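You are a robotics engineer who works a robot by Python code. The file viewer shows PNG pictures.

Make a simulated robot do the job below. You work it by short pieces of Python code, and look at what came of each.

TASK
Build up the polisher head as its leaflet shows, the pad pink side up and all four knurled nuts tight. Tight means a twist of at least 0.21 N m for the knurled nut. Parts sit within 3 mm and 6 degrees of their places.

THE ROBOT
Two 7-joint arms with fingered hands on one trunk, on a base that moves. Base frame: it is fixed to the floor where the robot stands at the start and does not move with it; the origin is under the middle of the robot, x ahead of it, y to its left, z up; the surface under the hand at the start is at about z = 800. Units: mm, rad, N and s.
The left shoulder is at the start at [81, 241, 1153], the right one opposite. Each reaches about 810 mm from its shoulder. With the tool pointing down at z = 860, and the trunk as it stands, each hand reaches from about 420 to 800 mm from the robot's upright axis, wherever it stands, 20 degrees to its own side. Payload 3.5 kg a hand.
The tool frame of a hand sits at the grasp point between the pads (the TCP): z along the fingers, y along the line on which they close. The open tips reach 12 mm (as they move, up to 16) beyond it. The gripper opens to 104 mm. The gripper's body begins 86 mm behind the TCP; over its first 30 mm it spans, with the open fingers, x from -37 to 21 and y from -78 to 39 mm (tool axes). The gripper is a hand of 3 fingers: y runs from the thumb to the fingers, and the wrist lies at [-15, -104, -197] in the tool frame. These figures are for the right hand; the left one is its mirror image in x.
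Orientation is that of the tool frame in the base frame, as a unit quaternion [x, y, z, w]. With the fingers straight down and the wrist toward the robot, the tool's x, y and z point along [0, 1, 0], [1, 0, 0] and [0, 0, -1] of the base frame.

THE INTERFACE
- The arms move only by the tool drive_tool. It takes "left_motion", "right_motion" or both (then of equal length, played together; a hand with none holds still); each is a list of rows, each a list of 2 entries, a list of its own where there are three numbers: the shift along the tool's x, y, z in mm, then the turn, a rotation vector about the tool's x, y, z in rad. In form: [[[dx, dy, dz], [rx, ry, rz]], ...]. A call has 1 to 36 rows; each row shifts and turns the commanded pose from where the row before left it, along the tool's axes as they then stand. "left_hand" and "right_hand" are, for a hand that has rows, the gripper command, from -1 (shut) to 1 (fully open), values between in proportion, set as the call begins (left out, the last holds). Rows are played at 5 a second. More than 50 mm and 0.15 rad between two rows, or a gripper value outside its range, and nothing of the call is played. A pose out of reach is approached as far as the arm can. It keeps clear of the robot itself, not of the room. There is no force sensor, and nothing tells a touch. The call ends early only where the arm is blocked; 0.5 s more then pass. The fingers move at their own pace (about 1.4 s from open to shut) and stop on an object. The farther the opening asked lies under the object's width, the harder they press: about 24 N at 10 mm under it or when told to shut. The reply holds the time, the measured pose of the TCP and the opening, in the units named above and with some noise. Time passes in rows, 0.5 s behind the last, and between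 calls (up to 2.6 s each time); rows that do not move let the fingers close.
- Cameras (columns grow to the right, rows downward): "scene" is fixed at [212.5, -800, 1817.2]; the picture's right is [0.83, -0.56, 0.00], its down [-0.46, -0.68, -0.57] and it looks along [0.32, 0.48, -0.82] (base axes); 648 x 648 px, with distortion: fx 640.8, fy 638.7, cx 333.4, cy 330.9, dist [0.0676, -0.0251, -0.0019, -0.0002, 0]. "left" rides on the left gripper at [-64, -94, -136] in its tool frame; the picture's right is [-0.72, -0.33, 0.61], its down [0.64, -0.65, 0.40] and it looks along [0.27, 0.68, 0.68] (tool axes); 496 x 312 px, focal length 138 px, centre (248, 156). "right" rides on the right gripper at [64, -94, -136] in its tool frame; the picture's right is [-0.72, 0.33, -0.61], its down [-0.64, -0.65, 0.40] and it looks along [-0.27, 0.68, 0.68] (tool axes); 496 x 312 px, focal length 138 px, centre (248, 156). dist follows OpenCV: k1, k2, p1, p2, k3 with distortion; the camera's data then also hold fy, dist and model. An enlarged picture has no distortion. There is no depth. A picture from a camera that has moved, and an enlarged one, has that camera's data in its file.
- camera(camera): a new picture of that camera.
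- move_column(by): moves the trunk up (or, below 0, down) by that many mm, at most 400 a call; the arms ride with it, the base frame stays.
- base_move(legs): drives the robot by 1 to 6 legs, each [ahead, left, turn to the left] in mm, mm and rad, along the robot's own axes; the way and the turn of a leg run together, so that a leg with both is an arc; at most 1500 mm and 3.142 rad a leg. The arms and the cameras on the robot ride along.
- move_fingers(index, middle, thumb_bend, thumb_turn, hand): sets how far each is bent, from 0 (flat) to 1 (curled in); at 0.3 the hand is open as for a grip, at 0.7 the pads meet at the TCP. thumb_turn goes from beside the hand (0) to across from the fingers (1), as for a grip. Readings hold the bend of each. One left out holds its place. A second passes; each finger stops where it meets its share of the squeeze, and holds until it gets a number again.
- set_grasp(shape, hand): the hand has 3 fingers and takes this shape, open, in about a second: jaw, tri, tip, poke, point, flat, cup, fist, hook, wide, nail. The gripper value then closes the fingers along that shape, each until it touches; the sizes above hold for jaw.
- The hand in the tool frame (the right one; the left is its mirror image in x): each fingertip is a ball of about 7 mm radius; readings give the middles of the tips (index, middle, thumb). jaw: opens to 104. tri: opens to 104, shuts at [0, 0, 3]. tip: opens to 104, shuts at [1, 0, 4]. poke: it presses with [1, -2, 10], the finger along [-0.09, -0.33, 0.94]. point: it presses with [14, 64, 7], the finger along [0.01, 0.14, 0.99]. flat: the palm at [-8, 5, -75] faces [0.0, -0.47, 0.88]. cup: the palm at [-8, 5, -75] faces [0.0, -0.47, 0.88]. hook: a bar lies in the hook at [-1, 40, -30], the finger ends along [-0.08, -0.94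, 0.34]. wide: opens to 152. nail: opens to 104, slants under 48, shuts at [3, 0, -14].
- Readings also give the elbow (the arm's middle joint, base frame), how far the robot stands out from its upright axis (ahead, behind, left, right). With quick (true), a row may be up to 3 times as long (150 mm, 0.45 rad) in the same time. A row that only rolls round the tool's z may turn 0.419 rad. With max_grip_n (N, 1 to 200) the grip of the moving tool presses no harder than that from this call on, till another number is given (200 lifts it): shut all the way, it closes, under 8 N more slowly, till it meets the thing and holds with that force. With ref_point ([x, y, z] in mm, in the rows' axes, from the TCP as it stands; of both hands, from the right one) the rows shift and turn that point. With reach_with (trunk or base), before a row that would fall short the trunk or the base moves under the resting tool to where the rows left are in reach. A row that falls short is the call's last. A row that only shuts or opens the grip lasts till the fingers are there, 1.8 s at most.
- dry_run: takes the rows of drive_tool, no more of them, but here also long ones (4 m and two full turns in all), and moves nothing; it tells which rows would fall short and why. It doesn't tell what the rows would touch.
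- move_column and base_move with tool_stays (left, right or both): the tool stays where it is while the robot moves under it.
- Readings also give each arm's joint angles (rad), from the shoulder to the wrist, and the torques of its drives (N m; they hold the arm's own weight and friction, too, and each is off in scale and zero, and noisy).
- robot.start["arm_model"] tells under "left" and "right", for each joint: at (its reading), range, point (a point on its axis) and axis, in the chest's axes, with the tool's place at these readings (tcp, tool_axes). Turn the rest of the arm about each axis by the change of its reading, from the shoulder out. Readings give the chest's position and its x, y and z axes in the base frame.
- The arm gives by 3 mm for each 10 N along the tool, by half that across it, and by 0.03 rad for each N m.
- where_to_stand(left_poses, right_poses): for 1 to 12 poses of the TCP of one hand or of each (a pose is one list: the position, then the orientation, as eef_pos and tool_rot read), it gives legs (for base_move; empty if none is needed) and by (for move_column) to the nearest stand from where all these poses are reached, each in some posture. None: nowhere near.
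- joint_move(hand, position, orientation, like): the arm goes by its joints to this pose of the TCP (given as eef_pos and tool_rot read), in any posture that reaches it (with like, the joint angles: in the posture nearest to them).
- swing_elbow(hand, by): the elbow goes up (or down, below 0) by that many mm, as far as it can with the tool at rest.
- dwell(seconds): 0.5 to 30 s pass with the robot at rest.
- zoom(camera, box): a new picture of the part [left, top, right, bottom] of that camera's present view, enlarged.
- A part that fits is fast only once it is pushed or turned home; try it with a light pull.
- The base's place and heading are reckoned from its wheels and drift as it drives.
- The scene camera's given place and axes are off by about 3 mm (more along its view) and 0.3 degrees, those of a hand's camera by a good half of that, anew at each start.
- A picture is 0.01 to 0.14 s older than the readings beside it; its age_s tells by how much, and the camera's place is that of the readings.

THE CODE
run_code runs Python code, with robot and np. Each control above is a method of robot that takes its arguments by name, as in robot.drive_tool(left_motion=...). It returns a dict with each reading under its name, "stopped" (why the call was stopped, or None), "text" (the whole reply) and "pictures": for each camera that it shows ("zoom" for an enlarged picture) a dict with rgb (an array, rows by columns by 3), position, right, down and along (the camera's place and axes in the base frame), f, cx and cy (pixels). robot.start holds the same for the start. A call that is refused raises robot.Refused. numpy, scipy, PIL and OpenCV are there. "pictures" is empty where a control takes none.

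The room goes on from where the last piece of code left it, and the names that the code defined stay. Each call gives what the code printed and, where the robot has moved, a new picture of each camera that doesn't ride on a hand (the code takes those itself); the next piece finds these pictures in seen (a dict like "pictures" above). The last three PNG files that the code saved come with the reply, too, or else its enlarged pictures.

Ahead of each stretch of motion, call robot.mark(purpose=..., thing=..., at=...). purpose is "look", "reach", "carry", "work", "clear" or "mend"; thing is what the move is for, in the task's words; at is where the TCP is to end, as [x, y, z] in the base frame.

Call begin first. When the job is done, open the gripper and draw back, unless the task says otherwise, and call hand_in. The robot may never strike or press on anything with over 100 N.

Request:
begin()

```text
The code runs in /workdir/runs/start0.
clock: 0.0
left_eef_pos: [485.4, -3.8, 1249.3]
left_tool_rot: [0.707, 0.707, 0.0, -0.001]
left_gripper_width: 103.7
left_shape: jaw
left_bend: [0.3, 0.3, 0.3, 0.97]
left_fingertips: [[-5.6, 57.7, 3.0], [11.1, 58.8, 4.1], [-0.1, -59.2, 2.8]]
left_joint angles: [2.161, 0.08, -1.054, 1.414, 1.237, -2.011, 1.199]
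left_joint torques: [12.08, 1.7, 3.84, -1.45, -0.57, 0.17, 0.04]
left_elbow: [352.7, 239.5, 1286.7]
right_eef_pos: [370.6, -442.5, 1094.3]
right_tool_rot: [0.707, 0.707, -0.001, 0.001]
right_gripper_width: 103.8
right_shape: jaw
right_bend: [0.3, 0.3, 0.3, 0.97]
right_fingertips: [[5.8, 58.1, 3.2], [-10.8, 59.6, 3.7], [0.4, -58.7, 2.4]]
right_joint angles: [0.051, 1.288, 0.913, 2.19, 1.477, -1.789, 0.396]
right_joint torques: [4.76, 9.48, 5.65, -1.36, -0.03, 0.78, 0.13]
right_elbow: [91.6, -535.9, 1088.0]
trunk travel left (down, up): [-250.0, 504.0]
robot x, y, heading: [-0.3, -3.0, -0.005]
stands out: [561.0, 240.0, 310.0, 603.0]
chest position: [61.8, 0.3, 1156.5]
chest axes: [[0.9853, 0.0, -0.1709], [0.0, 1.0, 0.0], [0.1709, 0.0, 0.9853]]
at 0 s; pictures: scene
```

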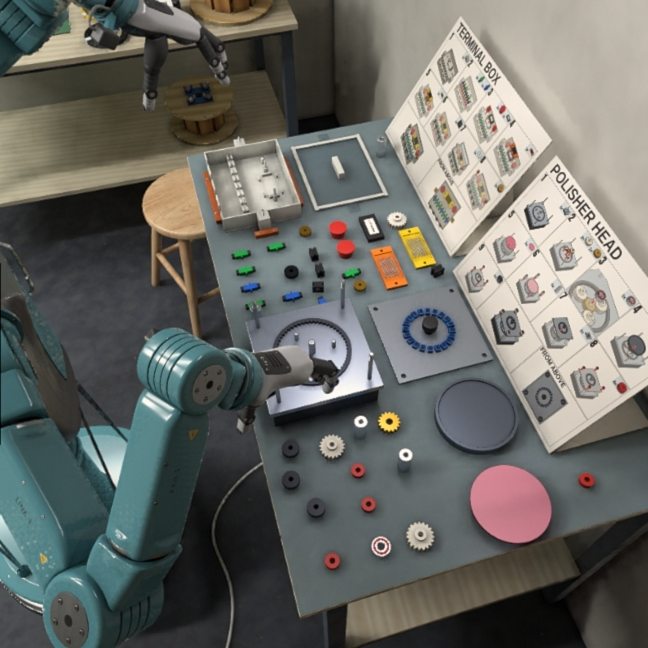

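```python
print(robot.start.keys())
from PIL import Image
def save(p,name):
    Image.fromarray(p['rgb']).save(name)
r=robot.zoom(camera="scene",box=[450,150,648,460])
print({k:v for k,v in r['pictures']['zoom'].items() if k!='rgb'}, r['pictures']['zoom']['rgb'].shape)
save(r['pictures']['zoom'],'leaf.png')
r=robot.zoom(camera="scene",box=[240,270,500,430]); save(r['pictures']['zoom'],'z1.png')
r=robot.zoom(camera="scene",box=[260,390,470,600]); save(r['pictures']['zoom'],'z2.png')
print(robot.start['arm_model'])
```

```text
dict_keys(['stopped', 'text', 'clock', 'left_eef_pos', 'left_tool_rot', 'left_gripper_width', 'left_shape', 'left_bend', 'left_fingertips', 'left_joint angles', 'left_joint torques', 'left_elbow', 'right_eef_pos', 'right_tool_rot', 'right_gripper_width', 'right_shape', 'right_bend', 'right_fingertips', 'right_joint angles', 'right_joint torques', 'right_elbow', 'trunk travel left (down, up)', 'robot x, y, heading', 'stands out', 'chest position', 'chest axes', 'pictures', 'arm_model'])
{'position': array([ 212.5, -800. , 1817.2]), 'right': array([ 0.831 , -0.5563,  0.    ]), 'down': array([-0.4561, -0.6813, -0.5726]), 'along': array([ 0.3185,  0.4758, -0.8199]), 'f': 1344.2, 'cx': -39.6, 'cy': 377.2, 'age_s': 0.048} (648, 648, 3)
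{'left': {'at': [2.15984, 0.08046, -1.05348, 1.41441, 1.23831, -2.0101, 1.19887], 'range': [[-1.15192, 2.96706], [-0.40143, 2.56563], [-2.56563, 2.56563], [0.03491, 2.51327], [-2.86234, 2.86234], [-2.00713, 2.00713], [-3.00197, 3.00197]], 'point': [[20.0, 173.5, 0.0], [20.0, 240.5, 0.0], [95.0, 247.8, 50.1], [263.7, 239.9, 179.9], [280.7, 170.9, 240.9], [264.6, 11.3, 341.4], [304.7, 11.3, 303.8]], 'axis': [[0.0, -1.0, 0.0], [-0.5556, 0.0, 0.8315], [-0.8288, -0.0804, -0.5538], [0.5159, -0.4929, -0.7006], [0.0849, 0.8433, -0.5307], [-0.6373, -0.3635, -0.6795], [-0.7293, -0.0003, 0.6842]], 'slides': [False, False, False, False, False, False, False], 'tcp': [401.2, -3.8, 164.9], 'tool_axes': [[-0.0004, 1.0, 0.0001], [0.9853, 0.0003, 0.1707], [0.1707, 0.0001, -0.9853]]}, 'right': {'at': [0.04992, 1.28788, 0.91316, 2.19004, 1.47568, -1.78931, 0.39532], 'range': [[-1.15192, 2.96706], [-0.40143, 2.56563], [-2.56563, 2.56563], [0.03491, 2.51327], [-2.86234, 2.86234], [-2.00713, 2.00713], [-3.00197, 3.00197]], 'point': [[20.0, -173.5, 0.0], [20.0, -240.5, 0.0], [21.3, -327.4, -25.2], [40.7, -536.5, -61.4], [91.3, -529.0, 16.9], [178.1, -457.5, 169.3], [218.2, -457.6, 131.6]], 'axis': [[0.0, -1.0, 0.0], [-0.9988, 0.0, -0.0499], [0.0139, -0.9602, -0.2789], [-0.8198, -0.1706, 0.5467], [0.4581, 0.3775, 0.8048], [0.2643, -0.9223, 0.2821], [0.7293, -0.0003, -0.6842]], 'slides': [False, False, False, False, False, False, False], 'tcp': [314.6, -442.6, -7.3], 'tool_axes': [[-0.0009, 1.0, -0.0014], [0.9853, 0.0011, 0.1706], [0.1706, -0.0012, -0.9853]]}}
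at 0 s; pictures: leaf.png, z1.png, z2.png
```

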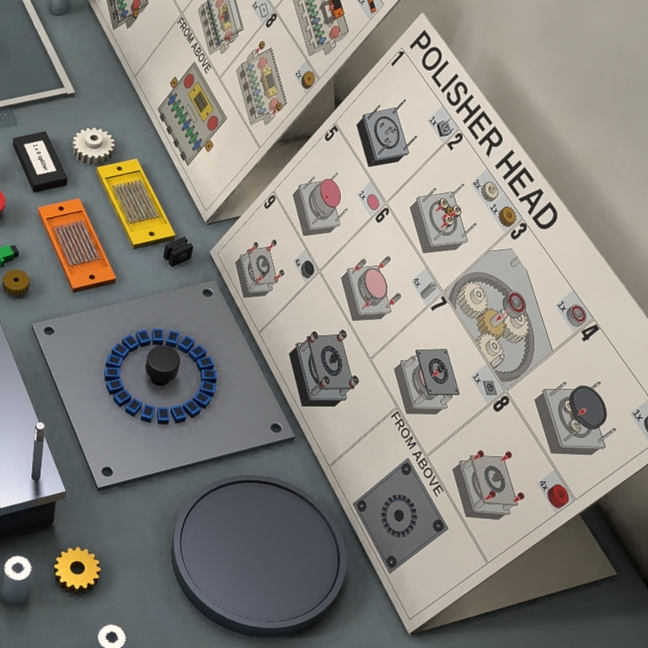

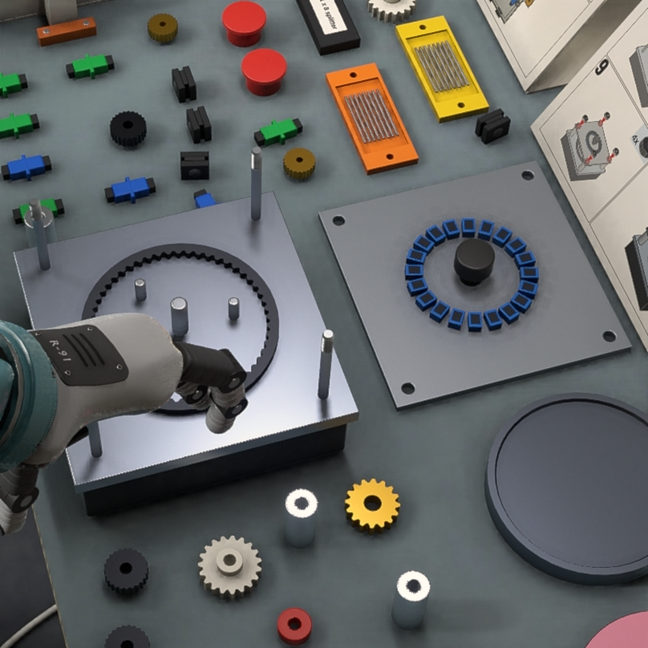

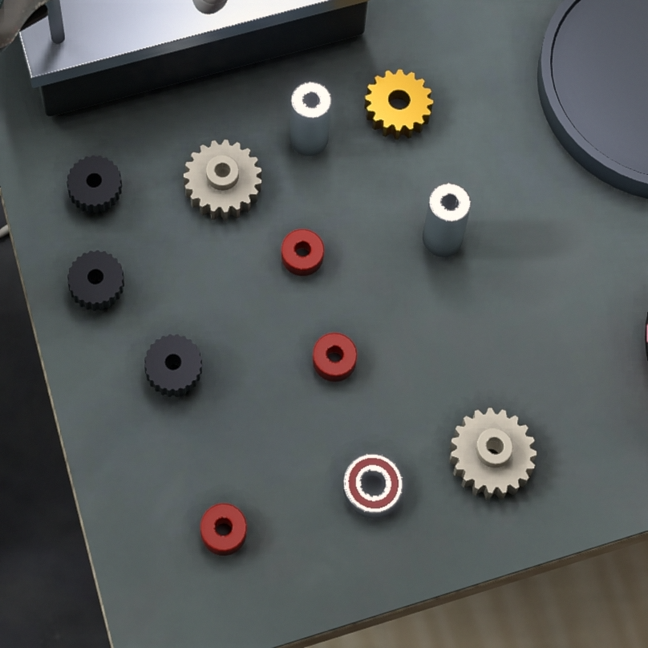

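```python
import cv2
S=robot.start['pictures']['scene']
print({k:v for k,v in S.items() if k!='rgb'})
def proj(p,P):
    P=np.atleast_2d(np.array(P,float)); d=P-p['position']
    x=d@p['right']/(d@p['along']); y=d@p['down']/(d@p['along'])
    if 'dist' in p and p['dist'] is not None:
        k1,k2,p1,p2,k3=p['dist']; r2=x*x+y*y; f=1+k1*r2+k2*r2*r2+k3*r2**3
        x,y=x*f+2*p1*x*y+p2*(r2+2*x*x), y*f+p1*(r2+2*y*y)+2*p2*x*y
    return np.stack([p['cx']+p['f']*x,p['cy']+p.get('fy',p['f'])*y],1)
def ray(p,u,v):
    if 'dist' in p and p['dist'] is not None:
        K=np.array([[p['f'],0,p['cx']],[0,p.get('fy',p['f']),p['cy']],[0,0,1]])
        x,y=cv2.undistortPoints(np.array([[[u,v]]],float),K,np.array(p['dist'],float))[0,0]
    else:
        x=(u-p['cx'])/p['f']; y=(v-p['cy'])/p['f']
    d=p['along']+x*p['right']+y*p['down']; return d/np.linalg.norm(d)
def hit(p,u,v,z):
    d=ray(p,u,v); return p['position']+d*(z-p['position'][2])/d[2]
def zm(box,cam='scene'):
    return robot.zoom(camera=cam,box=[int(b) for b in box])['pictures']['zoom']
# mosaic in an ideal pinhole 6x
def mosaic(boxes, H, W, fun):
    out=np.zeros((H,W,3),np.float32); wt=np.zeros((H,W),np.float32)
    yy,xx=np.mgrid[0:H,0:W]; P=fun(xx.ravel(),yy.ravel())
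    for b in boxes:
        p=zm(b) if not isinstance(b,dict) else b
        uv=proj(p,P).astype(np.float32).reshape(H,W,2)
        im=cv2.remap(p['rgb'],uv[...,0],uv[...,1],cv2.INTER_CUBIC)
        h,w=p['rgb'].shape[:2]
        m=np.clip(np.minimum(np.minimum(uv[...,0],w-1-uv[...,0]),np.minimum(uv[...,1],h-1-uv[...,1]))-2,0,40)
        out+=im*m[...,None]; wt+=m
    return (out/np.maximum(wt,1e-6)[...,None]).clip(0,255).astype(np.uint8)
# leaflet plane: bottom corners on the table
A=hit(S,453.5,271,800); B=hit(S,549,453,800); print(A,B)
ux=(B-A)/np.linalg.norm(B-A)
d=ray(S,557,155); t=((A-S['position'])@ux)/(d@ux); C=S['position']+t*d; print(C)
uy=(A-C); Hh=np.linalg.norm(uy); uy/=Hh; Wd=np.linalg.norm(B-A); print(Wd,Hh)
boxes=[[x,y,x+108,y+108] for x in (450,495,540) for y in (150,220,290,350)]
LZ=[zm(b) for b in boxes]
sc=4.5
L=mosaic(LZ,int(Hh*sc),int(Wd*sc),lambda x,y:C+np.outer(x/sc,ux)+np.outer(y/sc,uy))
Image.fromarray(L).save('leafR.png'); print(L.shape)
```

```text
{'position': array([ 212.5, -800. , 1817.2]), 'right': array([ 0.831 , -0.5563,  0.    ]), 'down': array([-0.4561, -0.6813, -0.5726]), 'along': array([ 0.3185,  0.4758, -0.8199]), 'f': 640.8, 'cx': 333.4, 'cy': 330.9, 'fy': 638.7, 'dist': array([ 0.0676, -0.0251, -0.0019, -0.0002,  0.    ]), 'model': 'radial', 'age_s': 0.048}
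[ 897.82416134 -221.99876173  800.        ] [ 770.25044552 -623.77387025  800.        ]
[1040.06390111 -267.16346147 1062.54774622]
421.5427508507654 301.9988621161554
(1358, 1896, 3)
at 0 s; pictures: leafR.png
```

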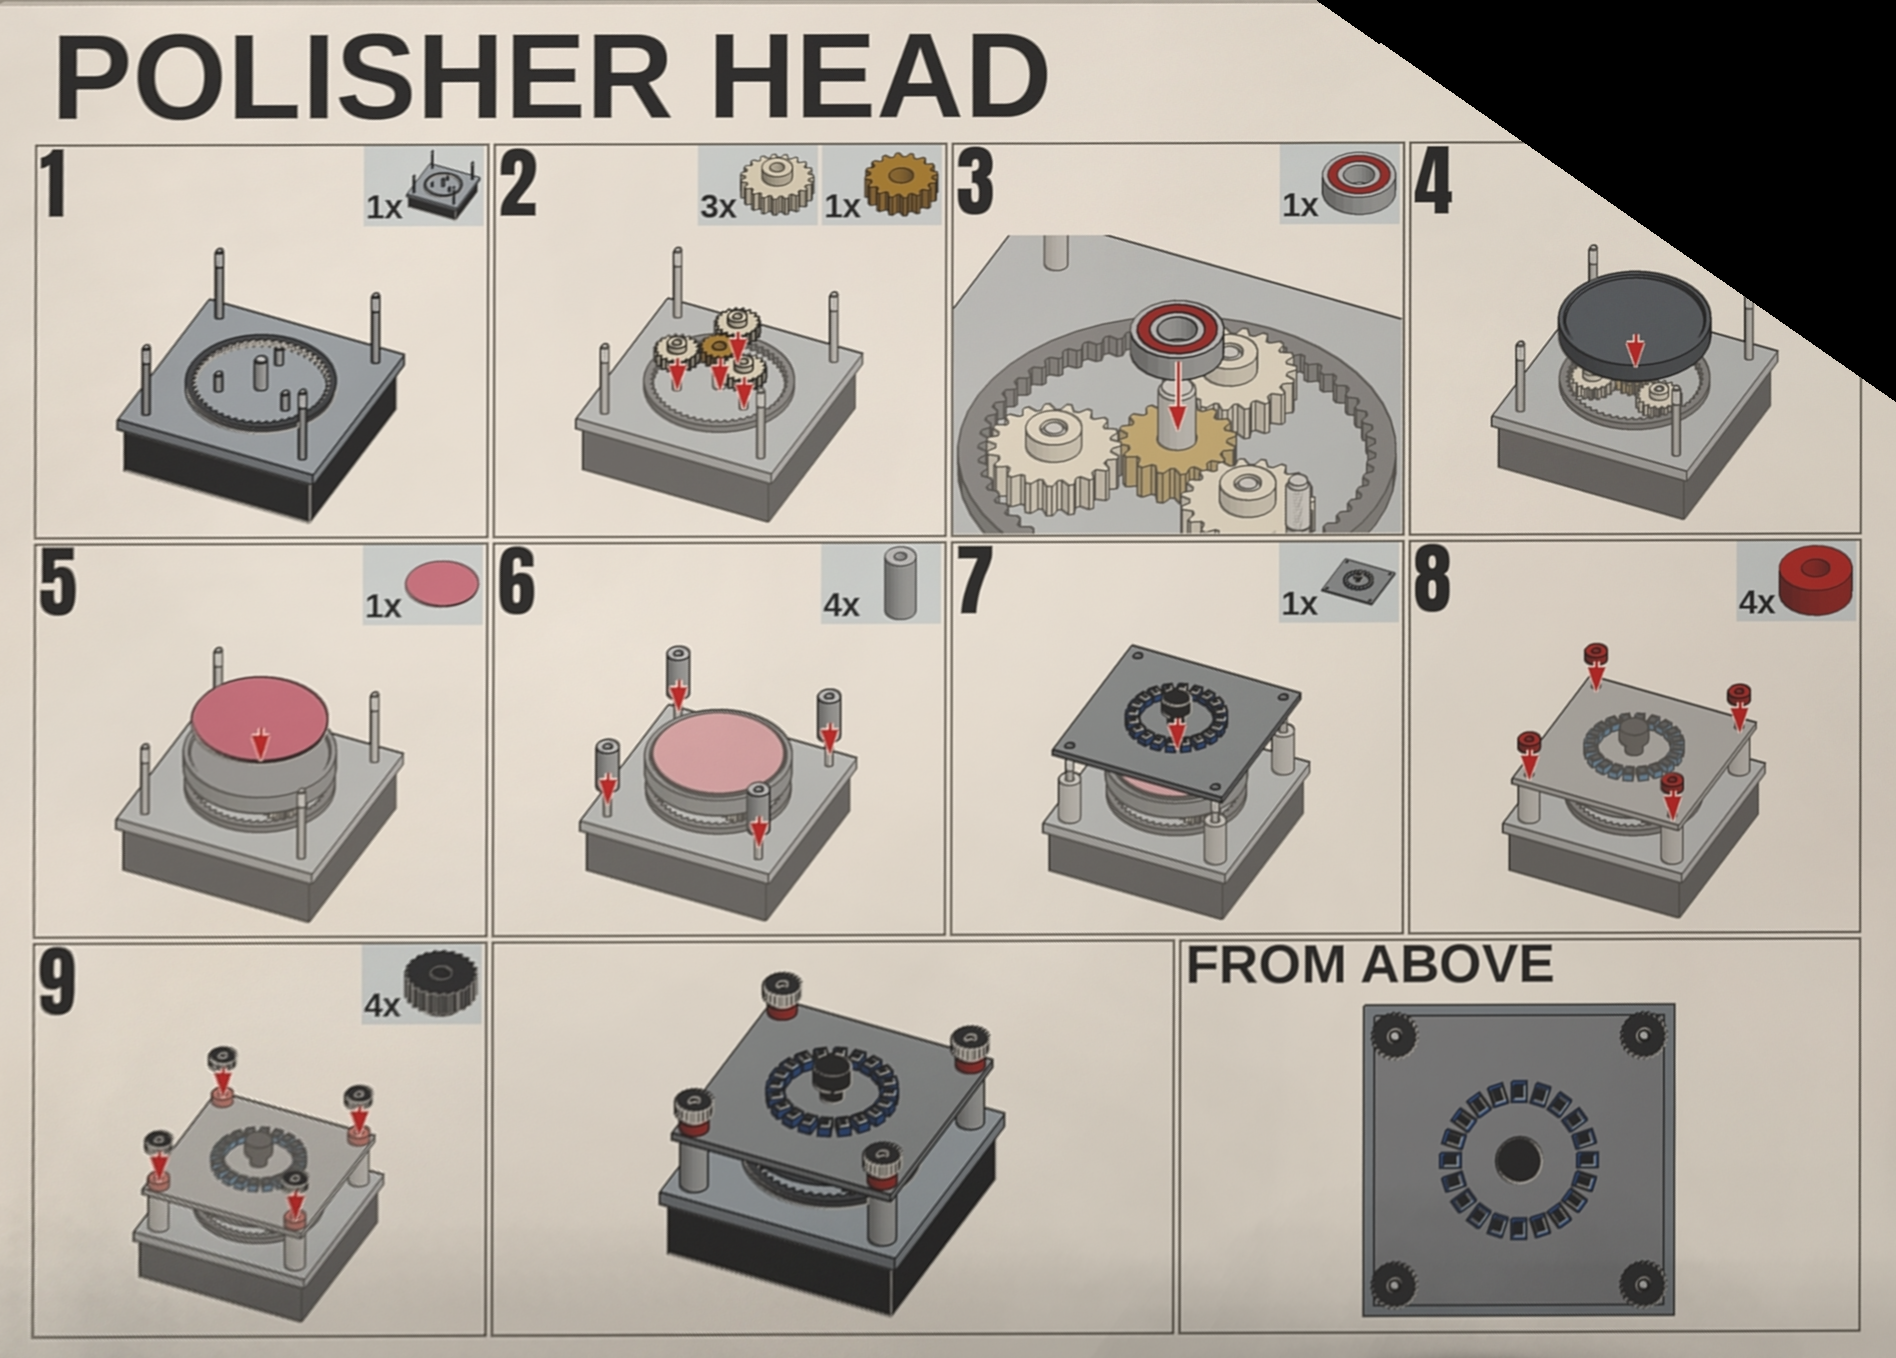

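```python
save(zm([180,110,450,330]),'z1.png')
l=robot.camera(camera='left')['pictures']['left']; r=robot.camera(camera='right')['pictures']['right']
print({k:v for k,v in l.items() if k!='rgb'});print({k:v for k,v in r.items() if k!='rgb'})
Image.fromarray(cv2.resize(l['rgb'],None,fx=2.5,fy=2.5,interpolation=cv2.INTER_CUBIC)).save('l.png')
Image.fromarray(cv2.resize(r['rgb'],None,fx=2.5,fy=2.5,interpolation=cv2.INTER_CUBIC)).save('r.png')
```

```text
{'position': array([ 390. ,  -67.2, 1386.5]), 'right': array([-0.3269, -0.7189, -0.6135]), 'down': array([-0.6528,  0.6412, -0.4034]), 'along': array([ 0.6834,  0.2686, -0.6789]), 'f': 138.4, 'cx': 248.0, 'cy': 156.0, 'age_s': 0.027}
{'position': array([ 275.2, -377.4, 1229.9]), 'right': array([ 0.3281, -0.717 ,  0.615 ]), 'down': array([-0.6517, -0.6431, -0.4022]), 'along': array([ 0.6839, -0.2688, -0.6782]), 'f': 138.4, 'cx': 248.0, 'cy': 156.0, 'age_s': 0.029}
at 0 s; pictures: z1.png, l.png, r.png
```

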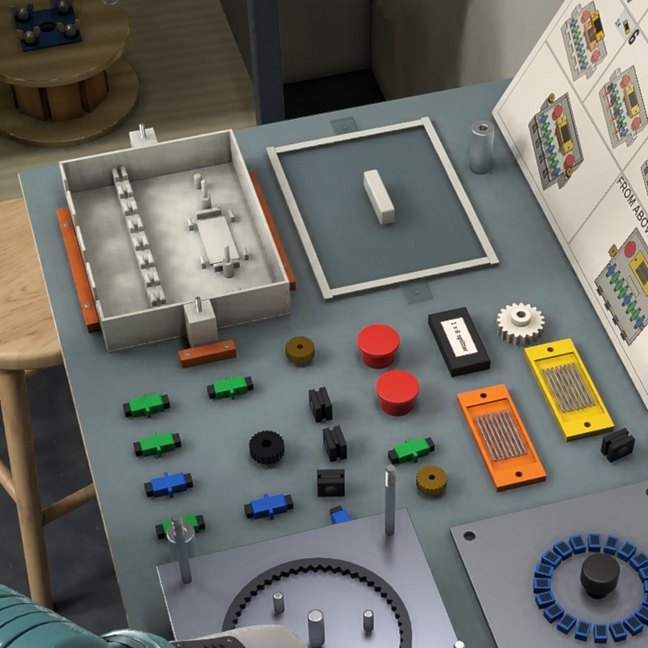

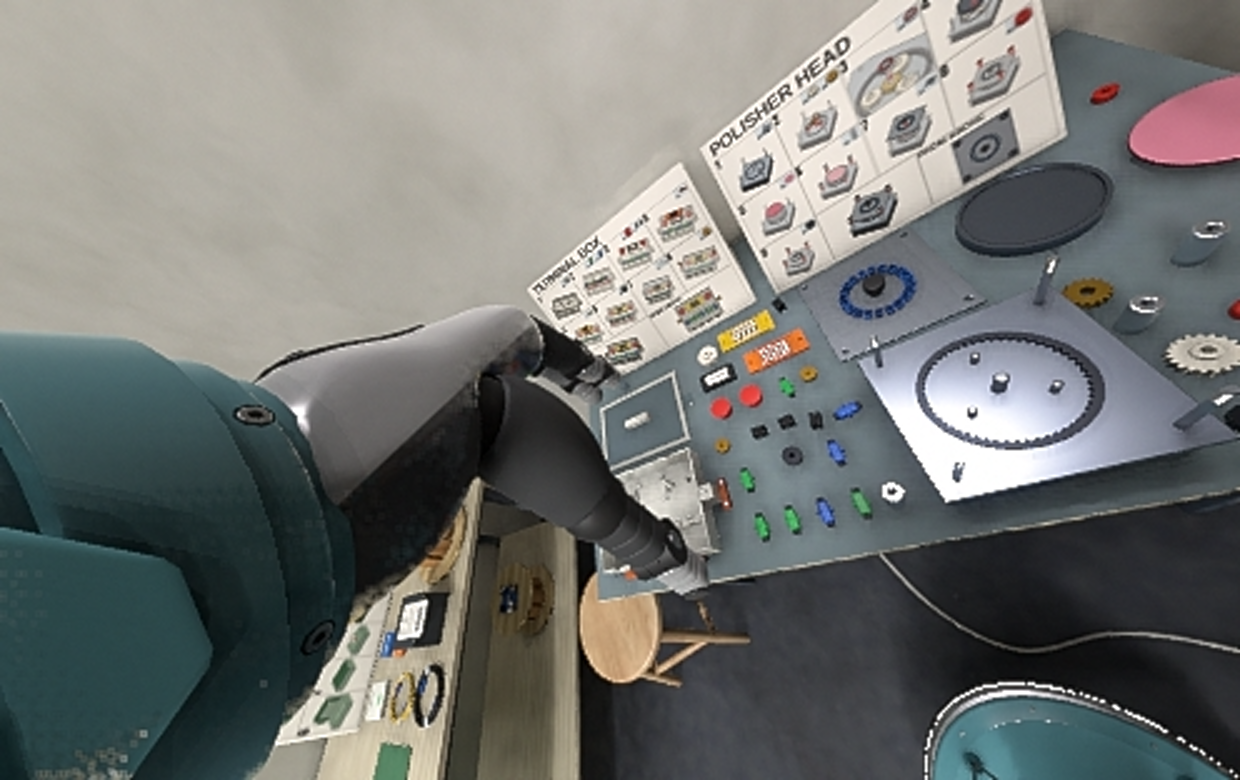

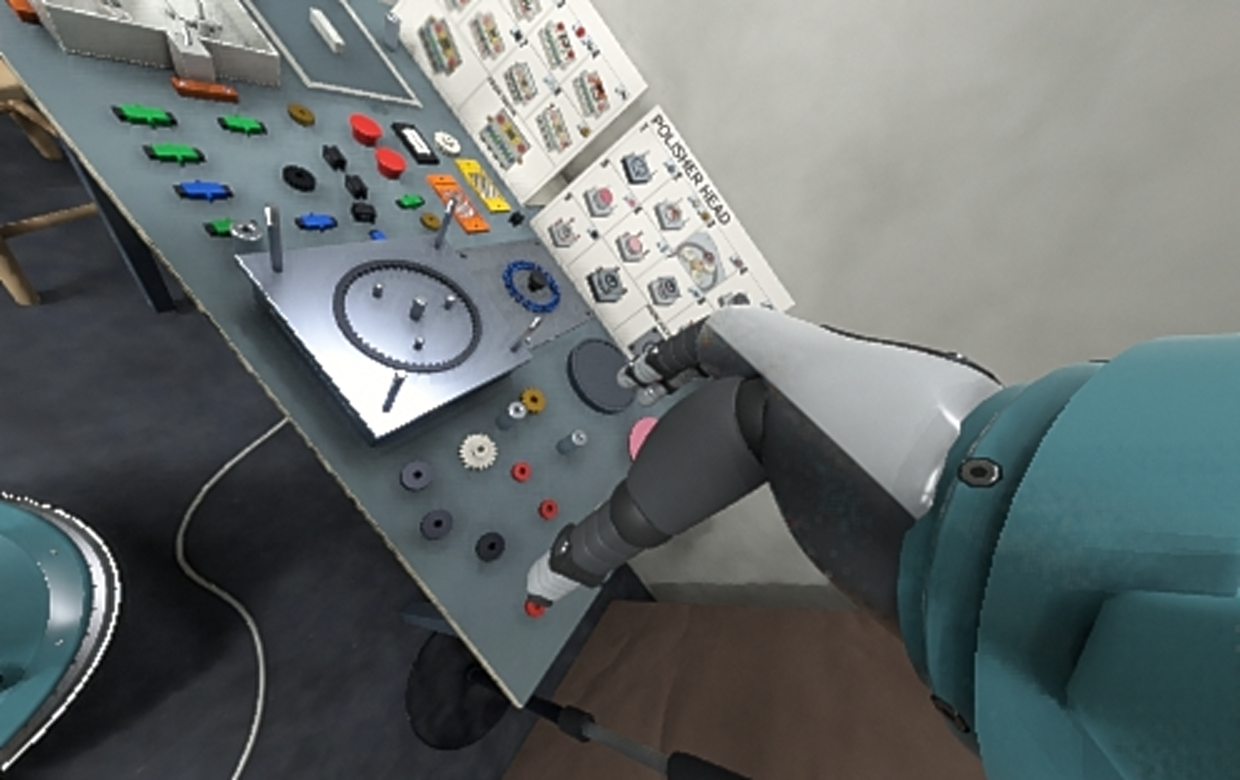

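```python
Z={}
Z['b1']=zm([240,270,348,378]); save(Z['b1'],'z1.png')
Z['b2']=zm([290,310,398,418]); save(Z['b2'],'z2.png')
Z['b3']=zm([310,395,418,503]); save(Z['b3'],'z3.png')
```

```text
at 0 s; pictures: z1.png, z2.png, z3.png
```

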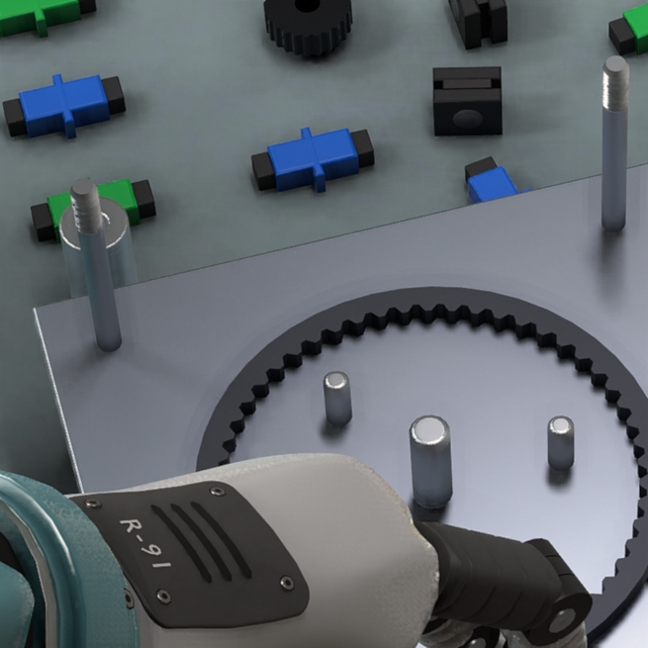

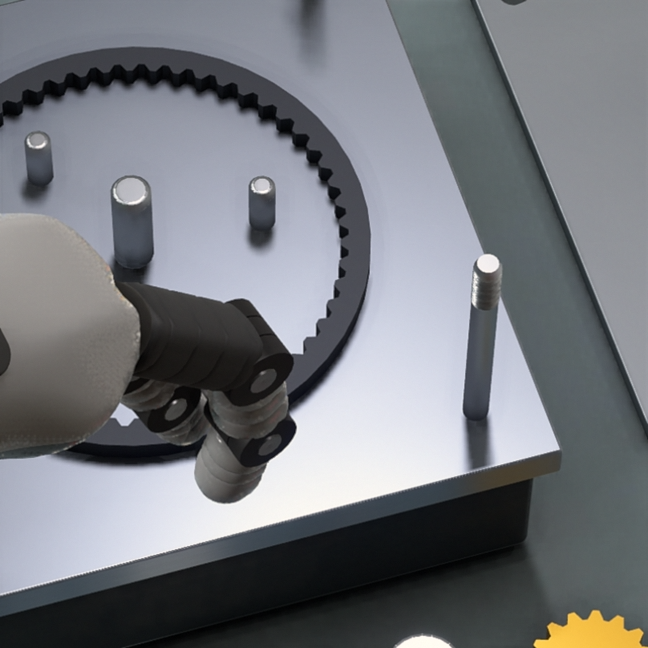

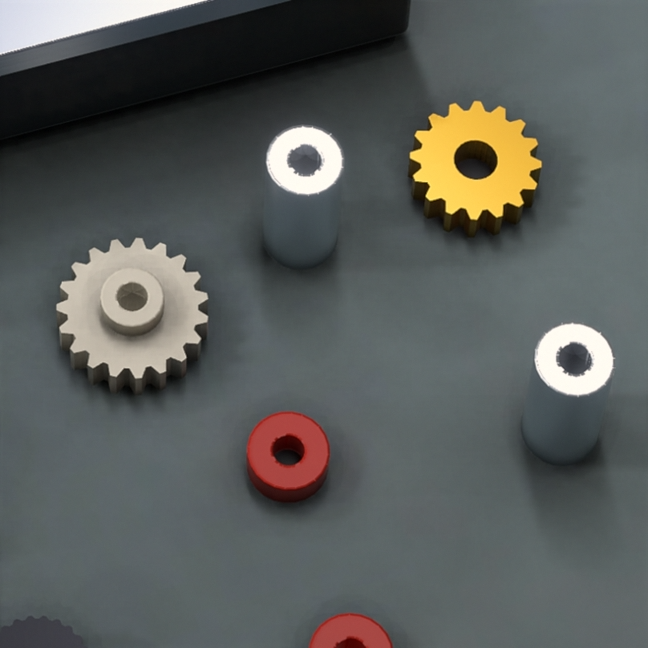

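```python
Z['r1']=zm([85,70,225,190],'right'); save(Z['r1'],'z1.png')
Z['l1']=zm([335,90,496,210],'left'); save(Z['l1'],'z2.png')
Z['r2']=zm([150,145,250,255],'right'); save(Z['r2'],'z3.png')
for k in ('r1','l1','r2'): print(k,Z[k]['rgb'].shape,Z[k]['f'])
```

```text
r1 (312, 496, 3) 359.9
l1 (312, 496, 3) 359.9
r2 (312, 496, 3) 392.7
at 0 s; pictures: z1.png, z2.png, z3.png
```

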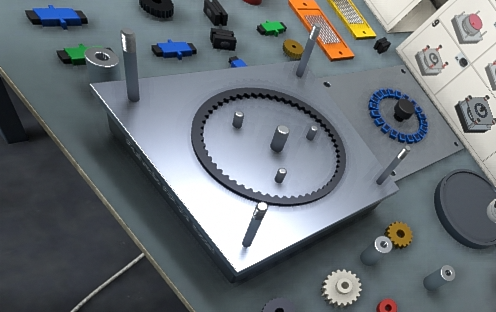

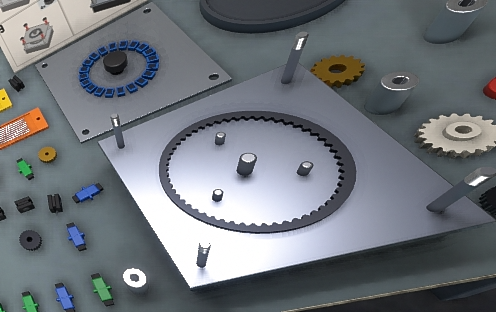

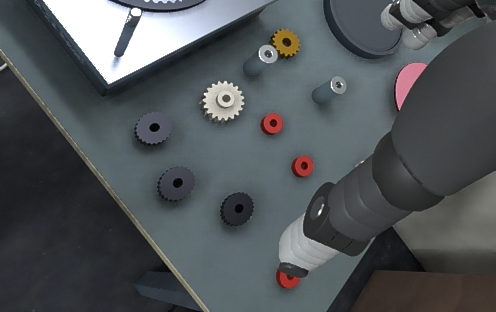

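```python
for k in ('r1','l1'): print({a:v for a,v in Z[k].items() if a!='rgb'})
def tri(obs):
    A=np.zeros((3,3)); b=np.zeros(3)
    for p,u,v in obs:
        d=ray(p,u,v); M=np.eye(3)-np.outer(d,d); A+=M; b+=M@p['position']
    X=np.linalg.solve(A,b)
    res=[np.linalg.norm(np.cross(X-p['position'],ray(p,u,v))) for p,u,v in obs]
    return X.round(1),np.round(res,1)
print('shaft top',tri([(Z['b1'],430,430),(Z['r1'],283,130),(Z['l1'],249,157)]))
print('post FL top',tri([(Z['b1'],616,66),(Z['r1'],317,29),(Z['l1'],115,117)]))
print('post FR top',tri([(Z['b2'],488,264),(Z['r1'],406,150),(Z['l1'],304,35)]))
print('post NL top',tri([(Z['b1'],82,190),(Z['r1'],127,33),(Z['l1'],204,248)]))
print('post NR top',tri([(Z['r1'],263,206),(Z['l1'],490,171)]))
print('corner NL',tri([(Z['b1'],35,308),(Z['r1'],90,84),(Z['l1'],191,288)]))
print('corner FR',tri([(Z['b2'],560,451),(Z['r1'],398,189),(Z['l1'],290,63)]))
print('sun',tri([(Z['b3'],476,159),(Z['r2'],287,42),(Z['l1'],338,68)]))
print('planet hub',tri([(Z['b3'],132,296),(Z['r2'],226,99),(Z['l1'],463,129)]))
print('spacer',tri([(Z['b3'],304,160),(Z['r2'],268,54),(Z['l1'],399,80)]))
print('red',tri([(Z['b3'],288,449),(Z['r2'],274,123)]))
boxes=[[x,y,x+108,y+108] for x in range(170,560,90) for y in range(110,560,90)]
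TZ=[zm(b) for b in boxes]
sc=1.5
T=mosaic(TZ,int(800*sc),int(1200*sc),lambda x,y:np.stack([1100-y/sc,400-x/sc,0*x+805.],1))
for X in range(300,1101,100):
    cv2.line(T,(0,int((1100-X)*sc)),(T.shape[1],int((1100-X)*sc)),(255,255,0),1); cv2.putText(T,str(X),(2,int((1100-X)*sc)-3),0,0.6,(255,255,0),2)
for Y in range(-800,401,100):
    cv2.line(T,(int((400-Y)*sc),0),(int((400-Y)*sc),T.shape[0]),(255,255,0),1); cv2.putText(T,str(Y),(int((400-Y)*sc)+2,18),0,0.6,(255,255,0),2)
Image.fromarray(T).save('top.png')
```

```text
{'position': array([ 275.2, -377.4, 1229.9]), 'right': array([ 0.3281, -0.717 ,  0.615 ]), 'down': array([-0.6517, -0.6431, -0.4022]), 'along': array([ 0.6839, -0.2688, -0.6782]), 'f': 359.9, 'cx': 489.8, 'cy': 223.6, 'age_s': 0.029}
{'position': array([ 390. ,  -67.2, 1386.5]), 'right': array([-0.3269, -0.7189, -0.6135]), 'down': array([-0.6528,  0.6412, -0.4034]), 'along': array([ 0.6834,  0.2686, -0.6789]), 'f': 359.9, 'cx': -148.8, 'cy': 171.6, 'age_s': 0.027}
shaft top (array([ 519. , -266.6,  898. ]), array([6.4, 4.8, 2.6]))
post FL top (array([ 620.1, -214. ,  939.1]), array([6.8, 4.7, 3.4]))
post FR top (array([ 571.2, -366.7,  941.2]), array([6.9, 4.8, 3.5]))
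post NL top (array([ 466.3, -164.6,  939.7]), array([6.6, 3.8, 3. ]))
post NR top (array([ 415.3, -319.1,  943.9]), array([1., 1.]))
corner NL (array([ 453.5, -142.4,  865.8]), array([7. , 5. , 2.3]))
corner FR (array([ 586.6, -389.1,  860.5]), array([5.2, 3.1, 2.6]))
sun (array([ 569.8, -432.4,  812.4]), array([6.3, 3.7, 3.1]))
planet hub (array([ 461.4, -415.3,  819.4]), array([6.4, 4.6, 2. ]))
spacer (array([ 517.5, -418.8,  847.7]), array([5.8, 4.1, 2.3]))
red (array([ 476.9, -473.9,  807.1]), array([4.8, 4.8]))
at 0 s; pictures: top.png
```

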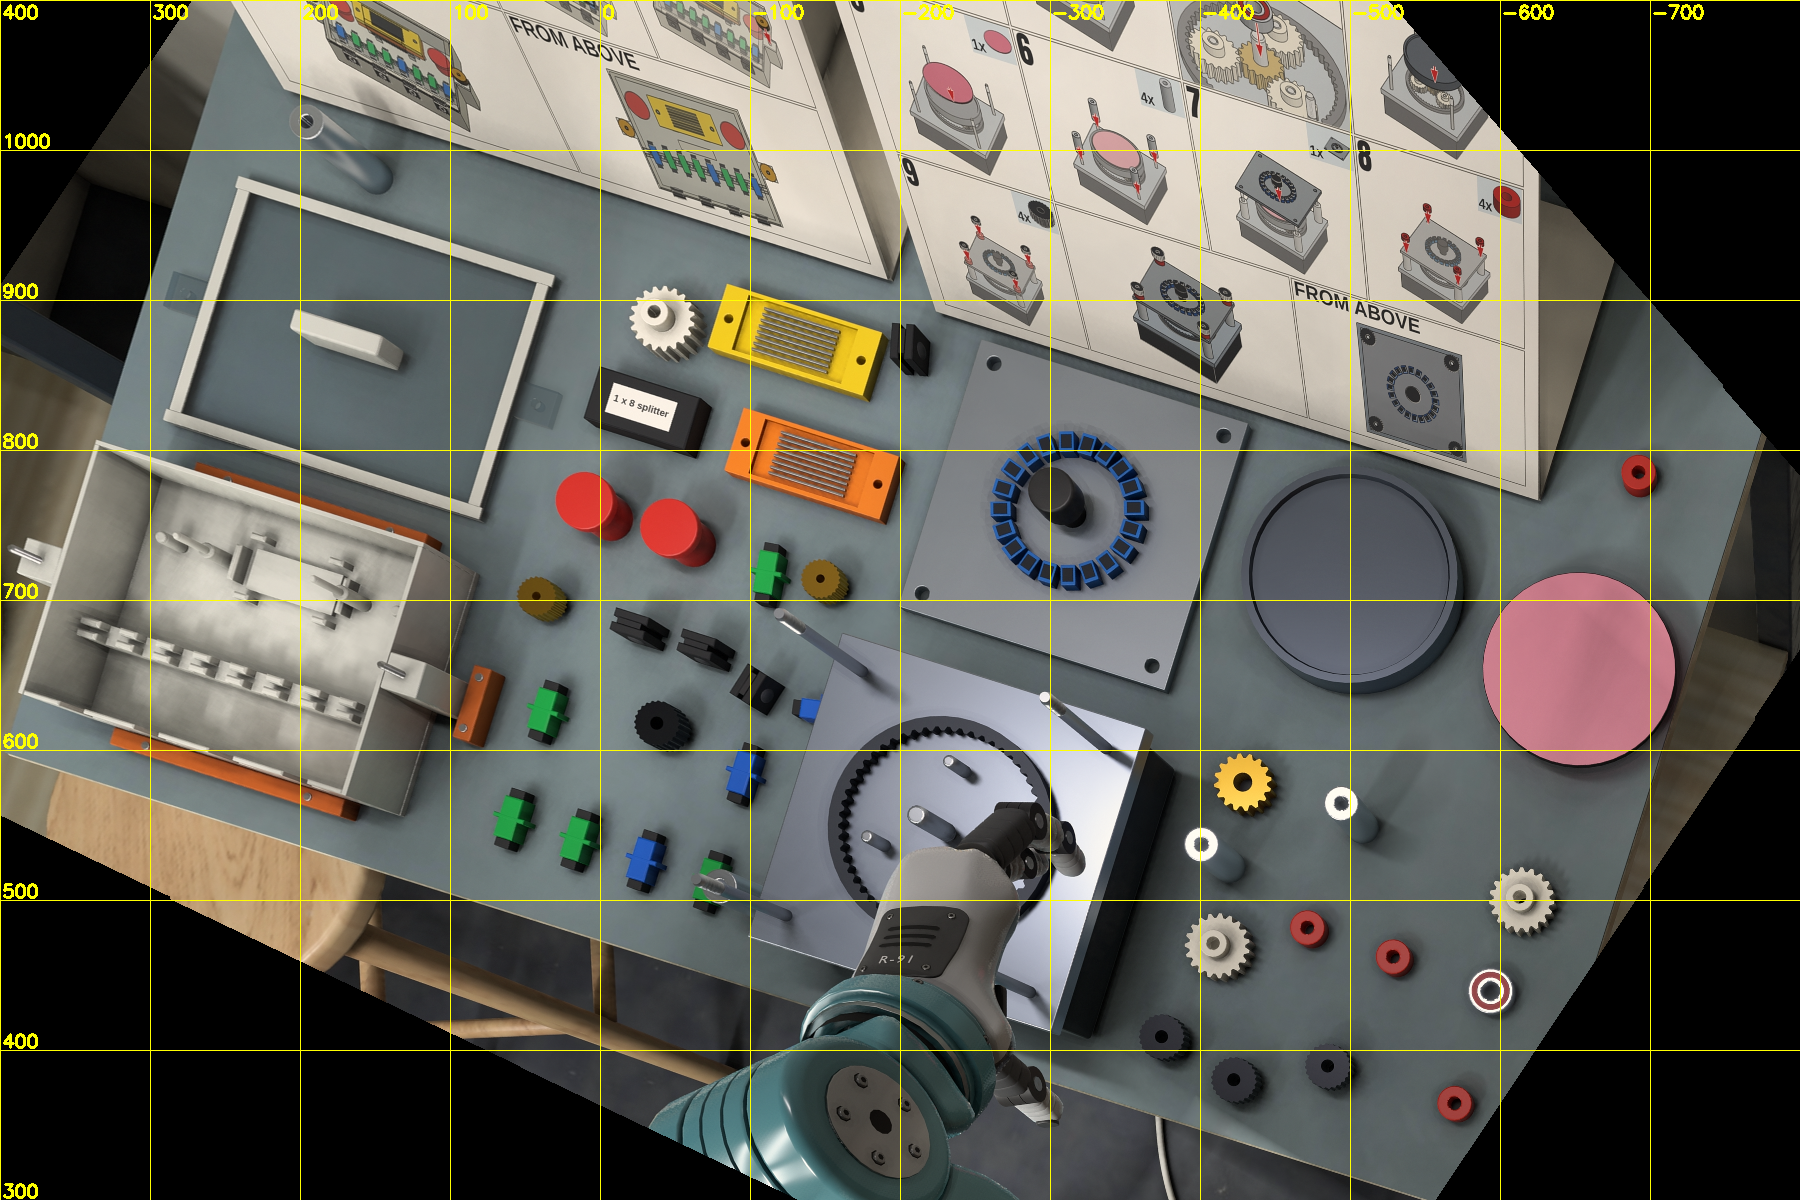

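```python
Z['pad']=zm([457,450,565,558]); save(Z['pad'],'z1.png')
Z['platen']=zm([424,362,532,470]); save(Z['platen'],'z2.png')
Z['tp']=zm([365,270,500,405]); save(Z['tp'],'z3.png')
r=robot.camera(camera='scene'); print(r['text'])
```

```text
taken
at 0 s; pictures: z1.png, z2.png, z3.png
```

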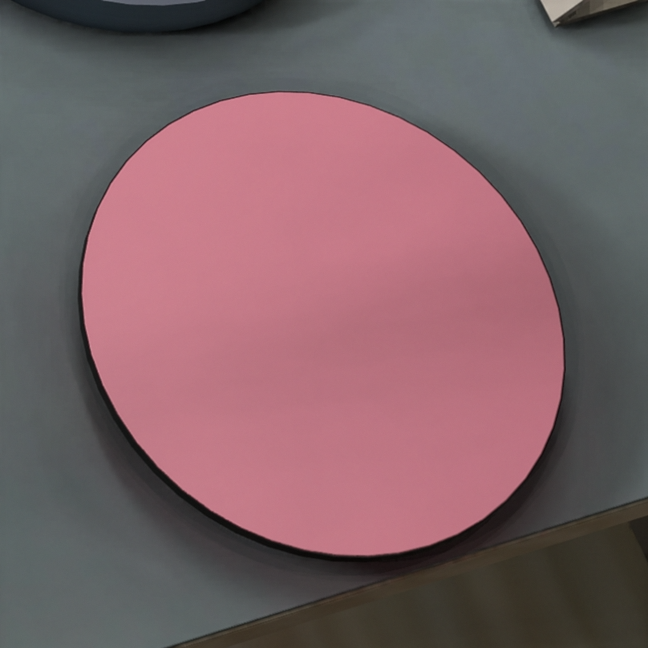

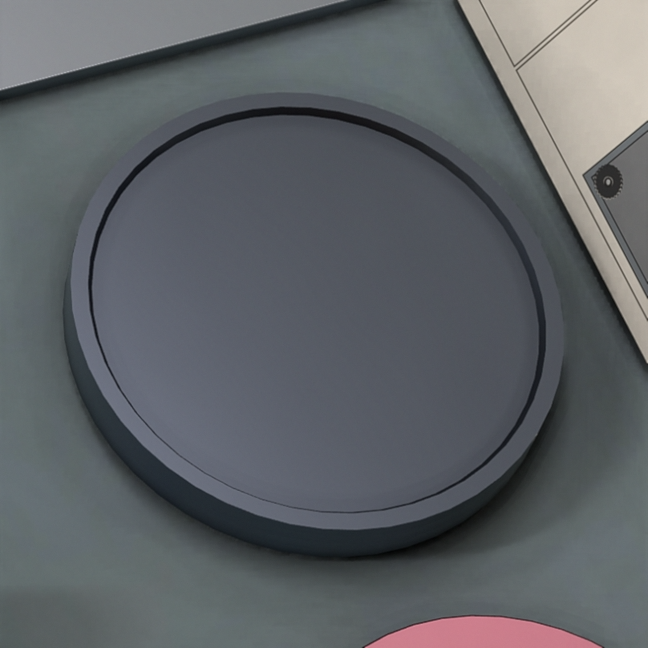

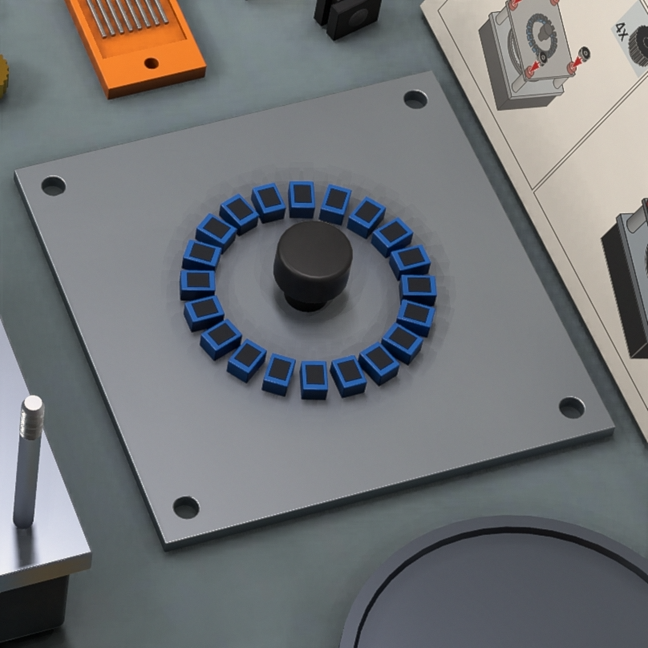

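```python
lib=r'''
import numpy as np, cv2
from PIL import Image
from scipy.spatial.transform import Rotation as Rot
from scipy.optimize import least_squares
from scipy.ndimage import map_coordinates, gaussian_filter
def zat(p0,P,cam,zoomf=6.0):
    # zoom picture centred on 3D point P; p0 = present full picture of that camera
    h,w=p0['rgb'].shape[:2]; u,v=proj(p0,P)[0]
    bw,bh=w/zoomf,h/zoomf
    l=min(max(u-bw/2,0),w-bw); t=min(max(v-bh/2,0),h-bh)
    p=robot.zoom(camera=cam,box=[int(round(l)),int(round(t)),int(round(l))+int(np.ceil(bw-1e-6)),int(round(t))+int(np.ceil(bh-1e-6))])['pictures']['zoom']
    p=dict(p); p['cam']=cam
    return p
def rect(p,c,half,res):
    n=int(2*half/res); yy,xx=np.mgrid[0:n,0:n]
    P=np.stack([c[0]+half-(yy.ravel()+.5)*res,c[1]+half-(xx.ravel()+.5)*res,np.full(n*n,float(c[2]))],1)
    uv=(proj(p,P)+PIXOFF).astype(np.float32).reshape(n,n,2)
    return cv2.remap(p['rgb'],uv[...,0],uv[...,1],cv2.INTER_CUBIC)
PIXOFF=-0.5
def topix(c,half,res,P):
    P=np.atleast_2d(P); return np.stack([(c[1]+half-P[:,1])/res-.5,(c[0]+half-P[:,0])/res-.5],1)
def sample(p,P):
    uv=proj(p,P)+PIXOFF
    if '_f' not in p: p['_f']=gaussian_filter(p['rgb'].astype(np.float32),(0.6,0.6,0))
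    return np.stack([map_coordinates(p['_f'][...,k],[uv[:,1],uv[:,0]],order=1,mode='nearest') for k in range(3)],1)
def circ(c,r,a): return np.stack([c[0]+r*np.cos(a),c[1]+r*np.sin(a),np.full(len(a),float(c[2]))],1)
def fitc(p,c,r,w=2.0,arc=None,fixr=False,sign=0,it=3,n=90):
    # fit a level circle in plane z=c[2]; arc=(centre angle, half width) in deg
    c=np.array(c,float); a=np.linspace(0,2*np.pi,n,endpoint=False) if arc is None else np.radians(np.linspace(arc[0]-arc[1],arc[0]+arc[1],n))
    for k in range(it):
        t=np.linspace(-w,w,61)
        P=np.concatenate([circ(c,r+tt,a) for tt in t]); I=sample(p,P).reshape(len(t),len(a),3)
        G=np.gradient(I,axis=0)
        g=np.linalg.norm(G,axis=2) if sign==0 else np.maximum(sign*G.sum(2),0)
        g=g*np.exp(-(t/(1.3*w))**2)[:,None]
        j=g.argmax(0); rr=r+t[j]; ww=np.sqrt(np.minimum(g.max(0)/max(np.median(g.max(0)),1e-6),1.5))
        X=np.stack([c[0]+rr*np.cos(a),c[1]+rr*np.sin(a)],1)
        f=lambda q:ww*(np.hypot(X[:,0]-q[0],X[:,1]-q[1])-(r if fixr else q[2]))
        s=least_squares(f,[c[0],c[1],r],loss='cauchy',f_scale=0.15)
        c[:2]=s.x[:2]
        if not fixr: r=s.x[2]
        w=max(w*0.6,0.8)
    return c,r,float(np.median(np.abs(s.fun)))
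def view(p,c,half=30,px=400,circles=(),label='',grid=0,pts=()):
    res=2*half/px; im=np.ascontiguousarray(rect(p,c,half,res))
    if grid:
        for g in np.arange(np.ceil((c[0]-half)/grid)*grid,c[0]+half,grid):
            y=int(round((c[0]+half-g)/res-.5)); cv2.line(im,(0,y),(6,y),(255,255,0),1); cv2.putText(im,'%d'%g,(8,y+4),0,0.35,(255,255,0),1)
            for h in np.arange(np.ceil((c[1]-half)/grid)*grid,c[1]+half,grid):
                x=int(round((c[1]+half-h)/res-.5)); cv2.circle(im,(x,y),1,(255,255,0),-1)
        for h in np.arange(np.ceil((c[1]-half)/grid)*grid,c[1]+half,grid):
            x=int(round((c[1]+half-h)/res-.5)); cv2.putText(im,'%d'%h,(x-14,im.shape[0]-4),0,0.35,(255,255,0),1)
    def onplane(P):
        d=P-p['position']; return p['position']+d*((c[2]-p['position'][2])/d[:,2])[:,None]
    for cc,r in circles:
        for x,y in topix(c,half,res,onplane(circ(cc,r,np.linspace(0,2*np.pi,48,endpoint=False)))):
            cv2.circle(im,(int(round(x*8)),int(round(y*8))),6,(0,255,0),-1,cv2.LINE_AA,3)
    for P in pts:
        x,y=topix(c,half,res,onplane(np.atleast_2d(np.array(P,float))))[0]; cv2.circle(im,(int(round(x*8)),int(round(y*8))),12,(255,0,255),-1,cv2.LINE_AA,3)
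    cv2.putText(im,label,(40,14),0,0.5,(0,255,255),1)
    return im
def sheet(ims,name,cols=4):
    h=max(i.shape[0] for i in ims); w=max(i.shape[1] for i in ims); rows=(len(ims)+cols-1)//cols
    o=np.zeros((rows*(h+3),min(cols,len(ims))*(w+3),3),np.uint8)
    for k,i in enumerate(ims): o[(k//cols)*(h+3):(k//cols)*(h+3)+i.shape[0],(k%cols)*(w+3):(k%cols)*(w+3)+i.shape[1]]=i
    Image.fromarray(o).save(name)
def cam(c):
    p=dict(robot.camera(camera=c)['pictures'][c]); p['cam']=c; return p
'''
exec(lib)
S0=cam('scene'); L0=cam('left'); R0=cam('right')
def fromtop(px,py,z):
    P=np.array([1100-py/1.5,400-px/1.5,805.]); d=P-S0['position']; return S0['position']+d*(z-S0['position'][2])/d[2]
G={'sun':fromtop(1243,782,812),'pl1':fromtop(1213,943,820),'pl2':fromtop(1519,896,820),'pl3':fromtop(654,312,820),'bear':fromtop(1490,990,809),
'sp1':fromtop(1201,844,845),'sp2':fromtop(1341,803,845),'sp3':fromtop(719,886,845),'sp4':fromtop(307,122,845),
'red1':fromtop(1307,927,810),'red2':fromtop(1393,956,810),'red3':fromtop(1454,1103,810),'red4':fromtop(1638,472,810),
'nut1':fromtop(1161,1037,814),'nut2':fromtop(1233,1080,814),'nut3':fromtop(1327,1066,814),'nut4':fromtop(656,723,814)}
ZS={k:zat(S0,v,'scene') for k,v in G.items()}
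sheet([view(ZS[k],G[k],30,360,label=k,grid=10) for k in G],'z1.png',5)
print({k:v.round(1).tolist() for k,v in G.items()})
```

```text
{'sun': [576.1, -431.2, 812.0], 'pl1': [467.5, -414.5, 820.0], 'pl2': [498.4, -615.4, 820.0], 'pl3': [881.9, -47.3, 820.0], 'bear': [439.1, -594.2, 809.0], 'sp1': [524.5, -416.4, 845.0], 'sp2': [550.7, -506.1, 845.0], 'sp3': [497.6, -107.8, 845.0], 'sp4': [986.8, 156.0, 845.0], 'red1': [480.7, -473.0, 810.0], 'red2': [461.4, -530.0, 810.0], 'red3': [363.9, -570.5, 810.0], 'red4': [782.5, -692.5, 810.0], 'nut1': [406.9, -377.8, 814.0], 'nut2': [378.5, -425.4, 814.0], 'nut3': [387.8, -487.5, 814.0], 'nut4': [614.4, -44.1, 814.0]}
at 0 s; pictures: z1.png
```

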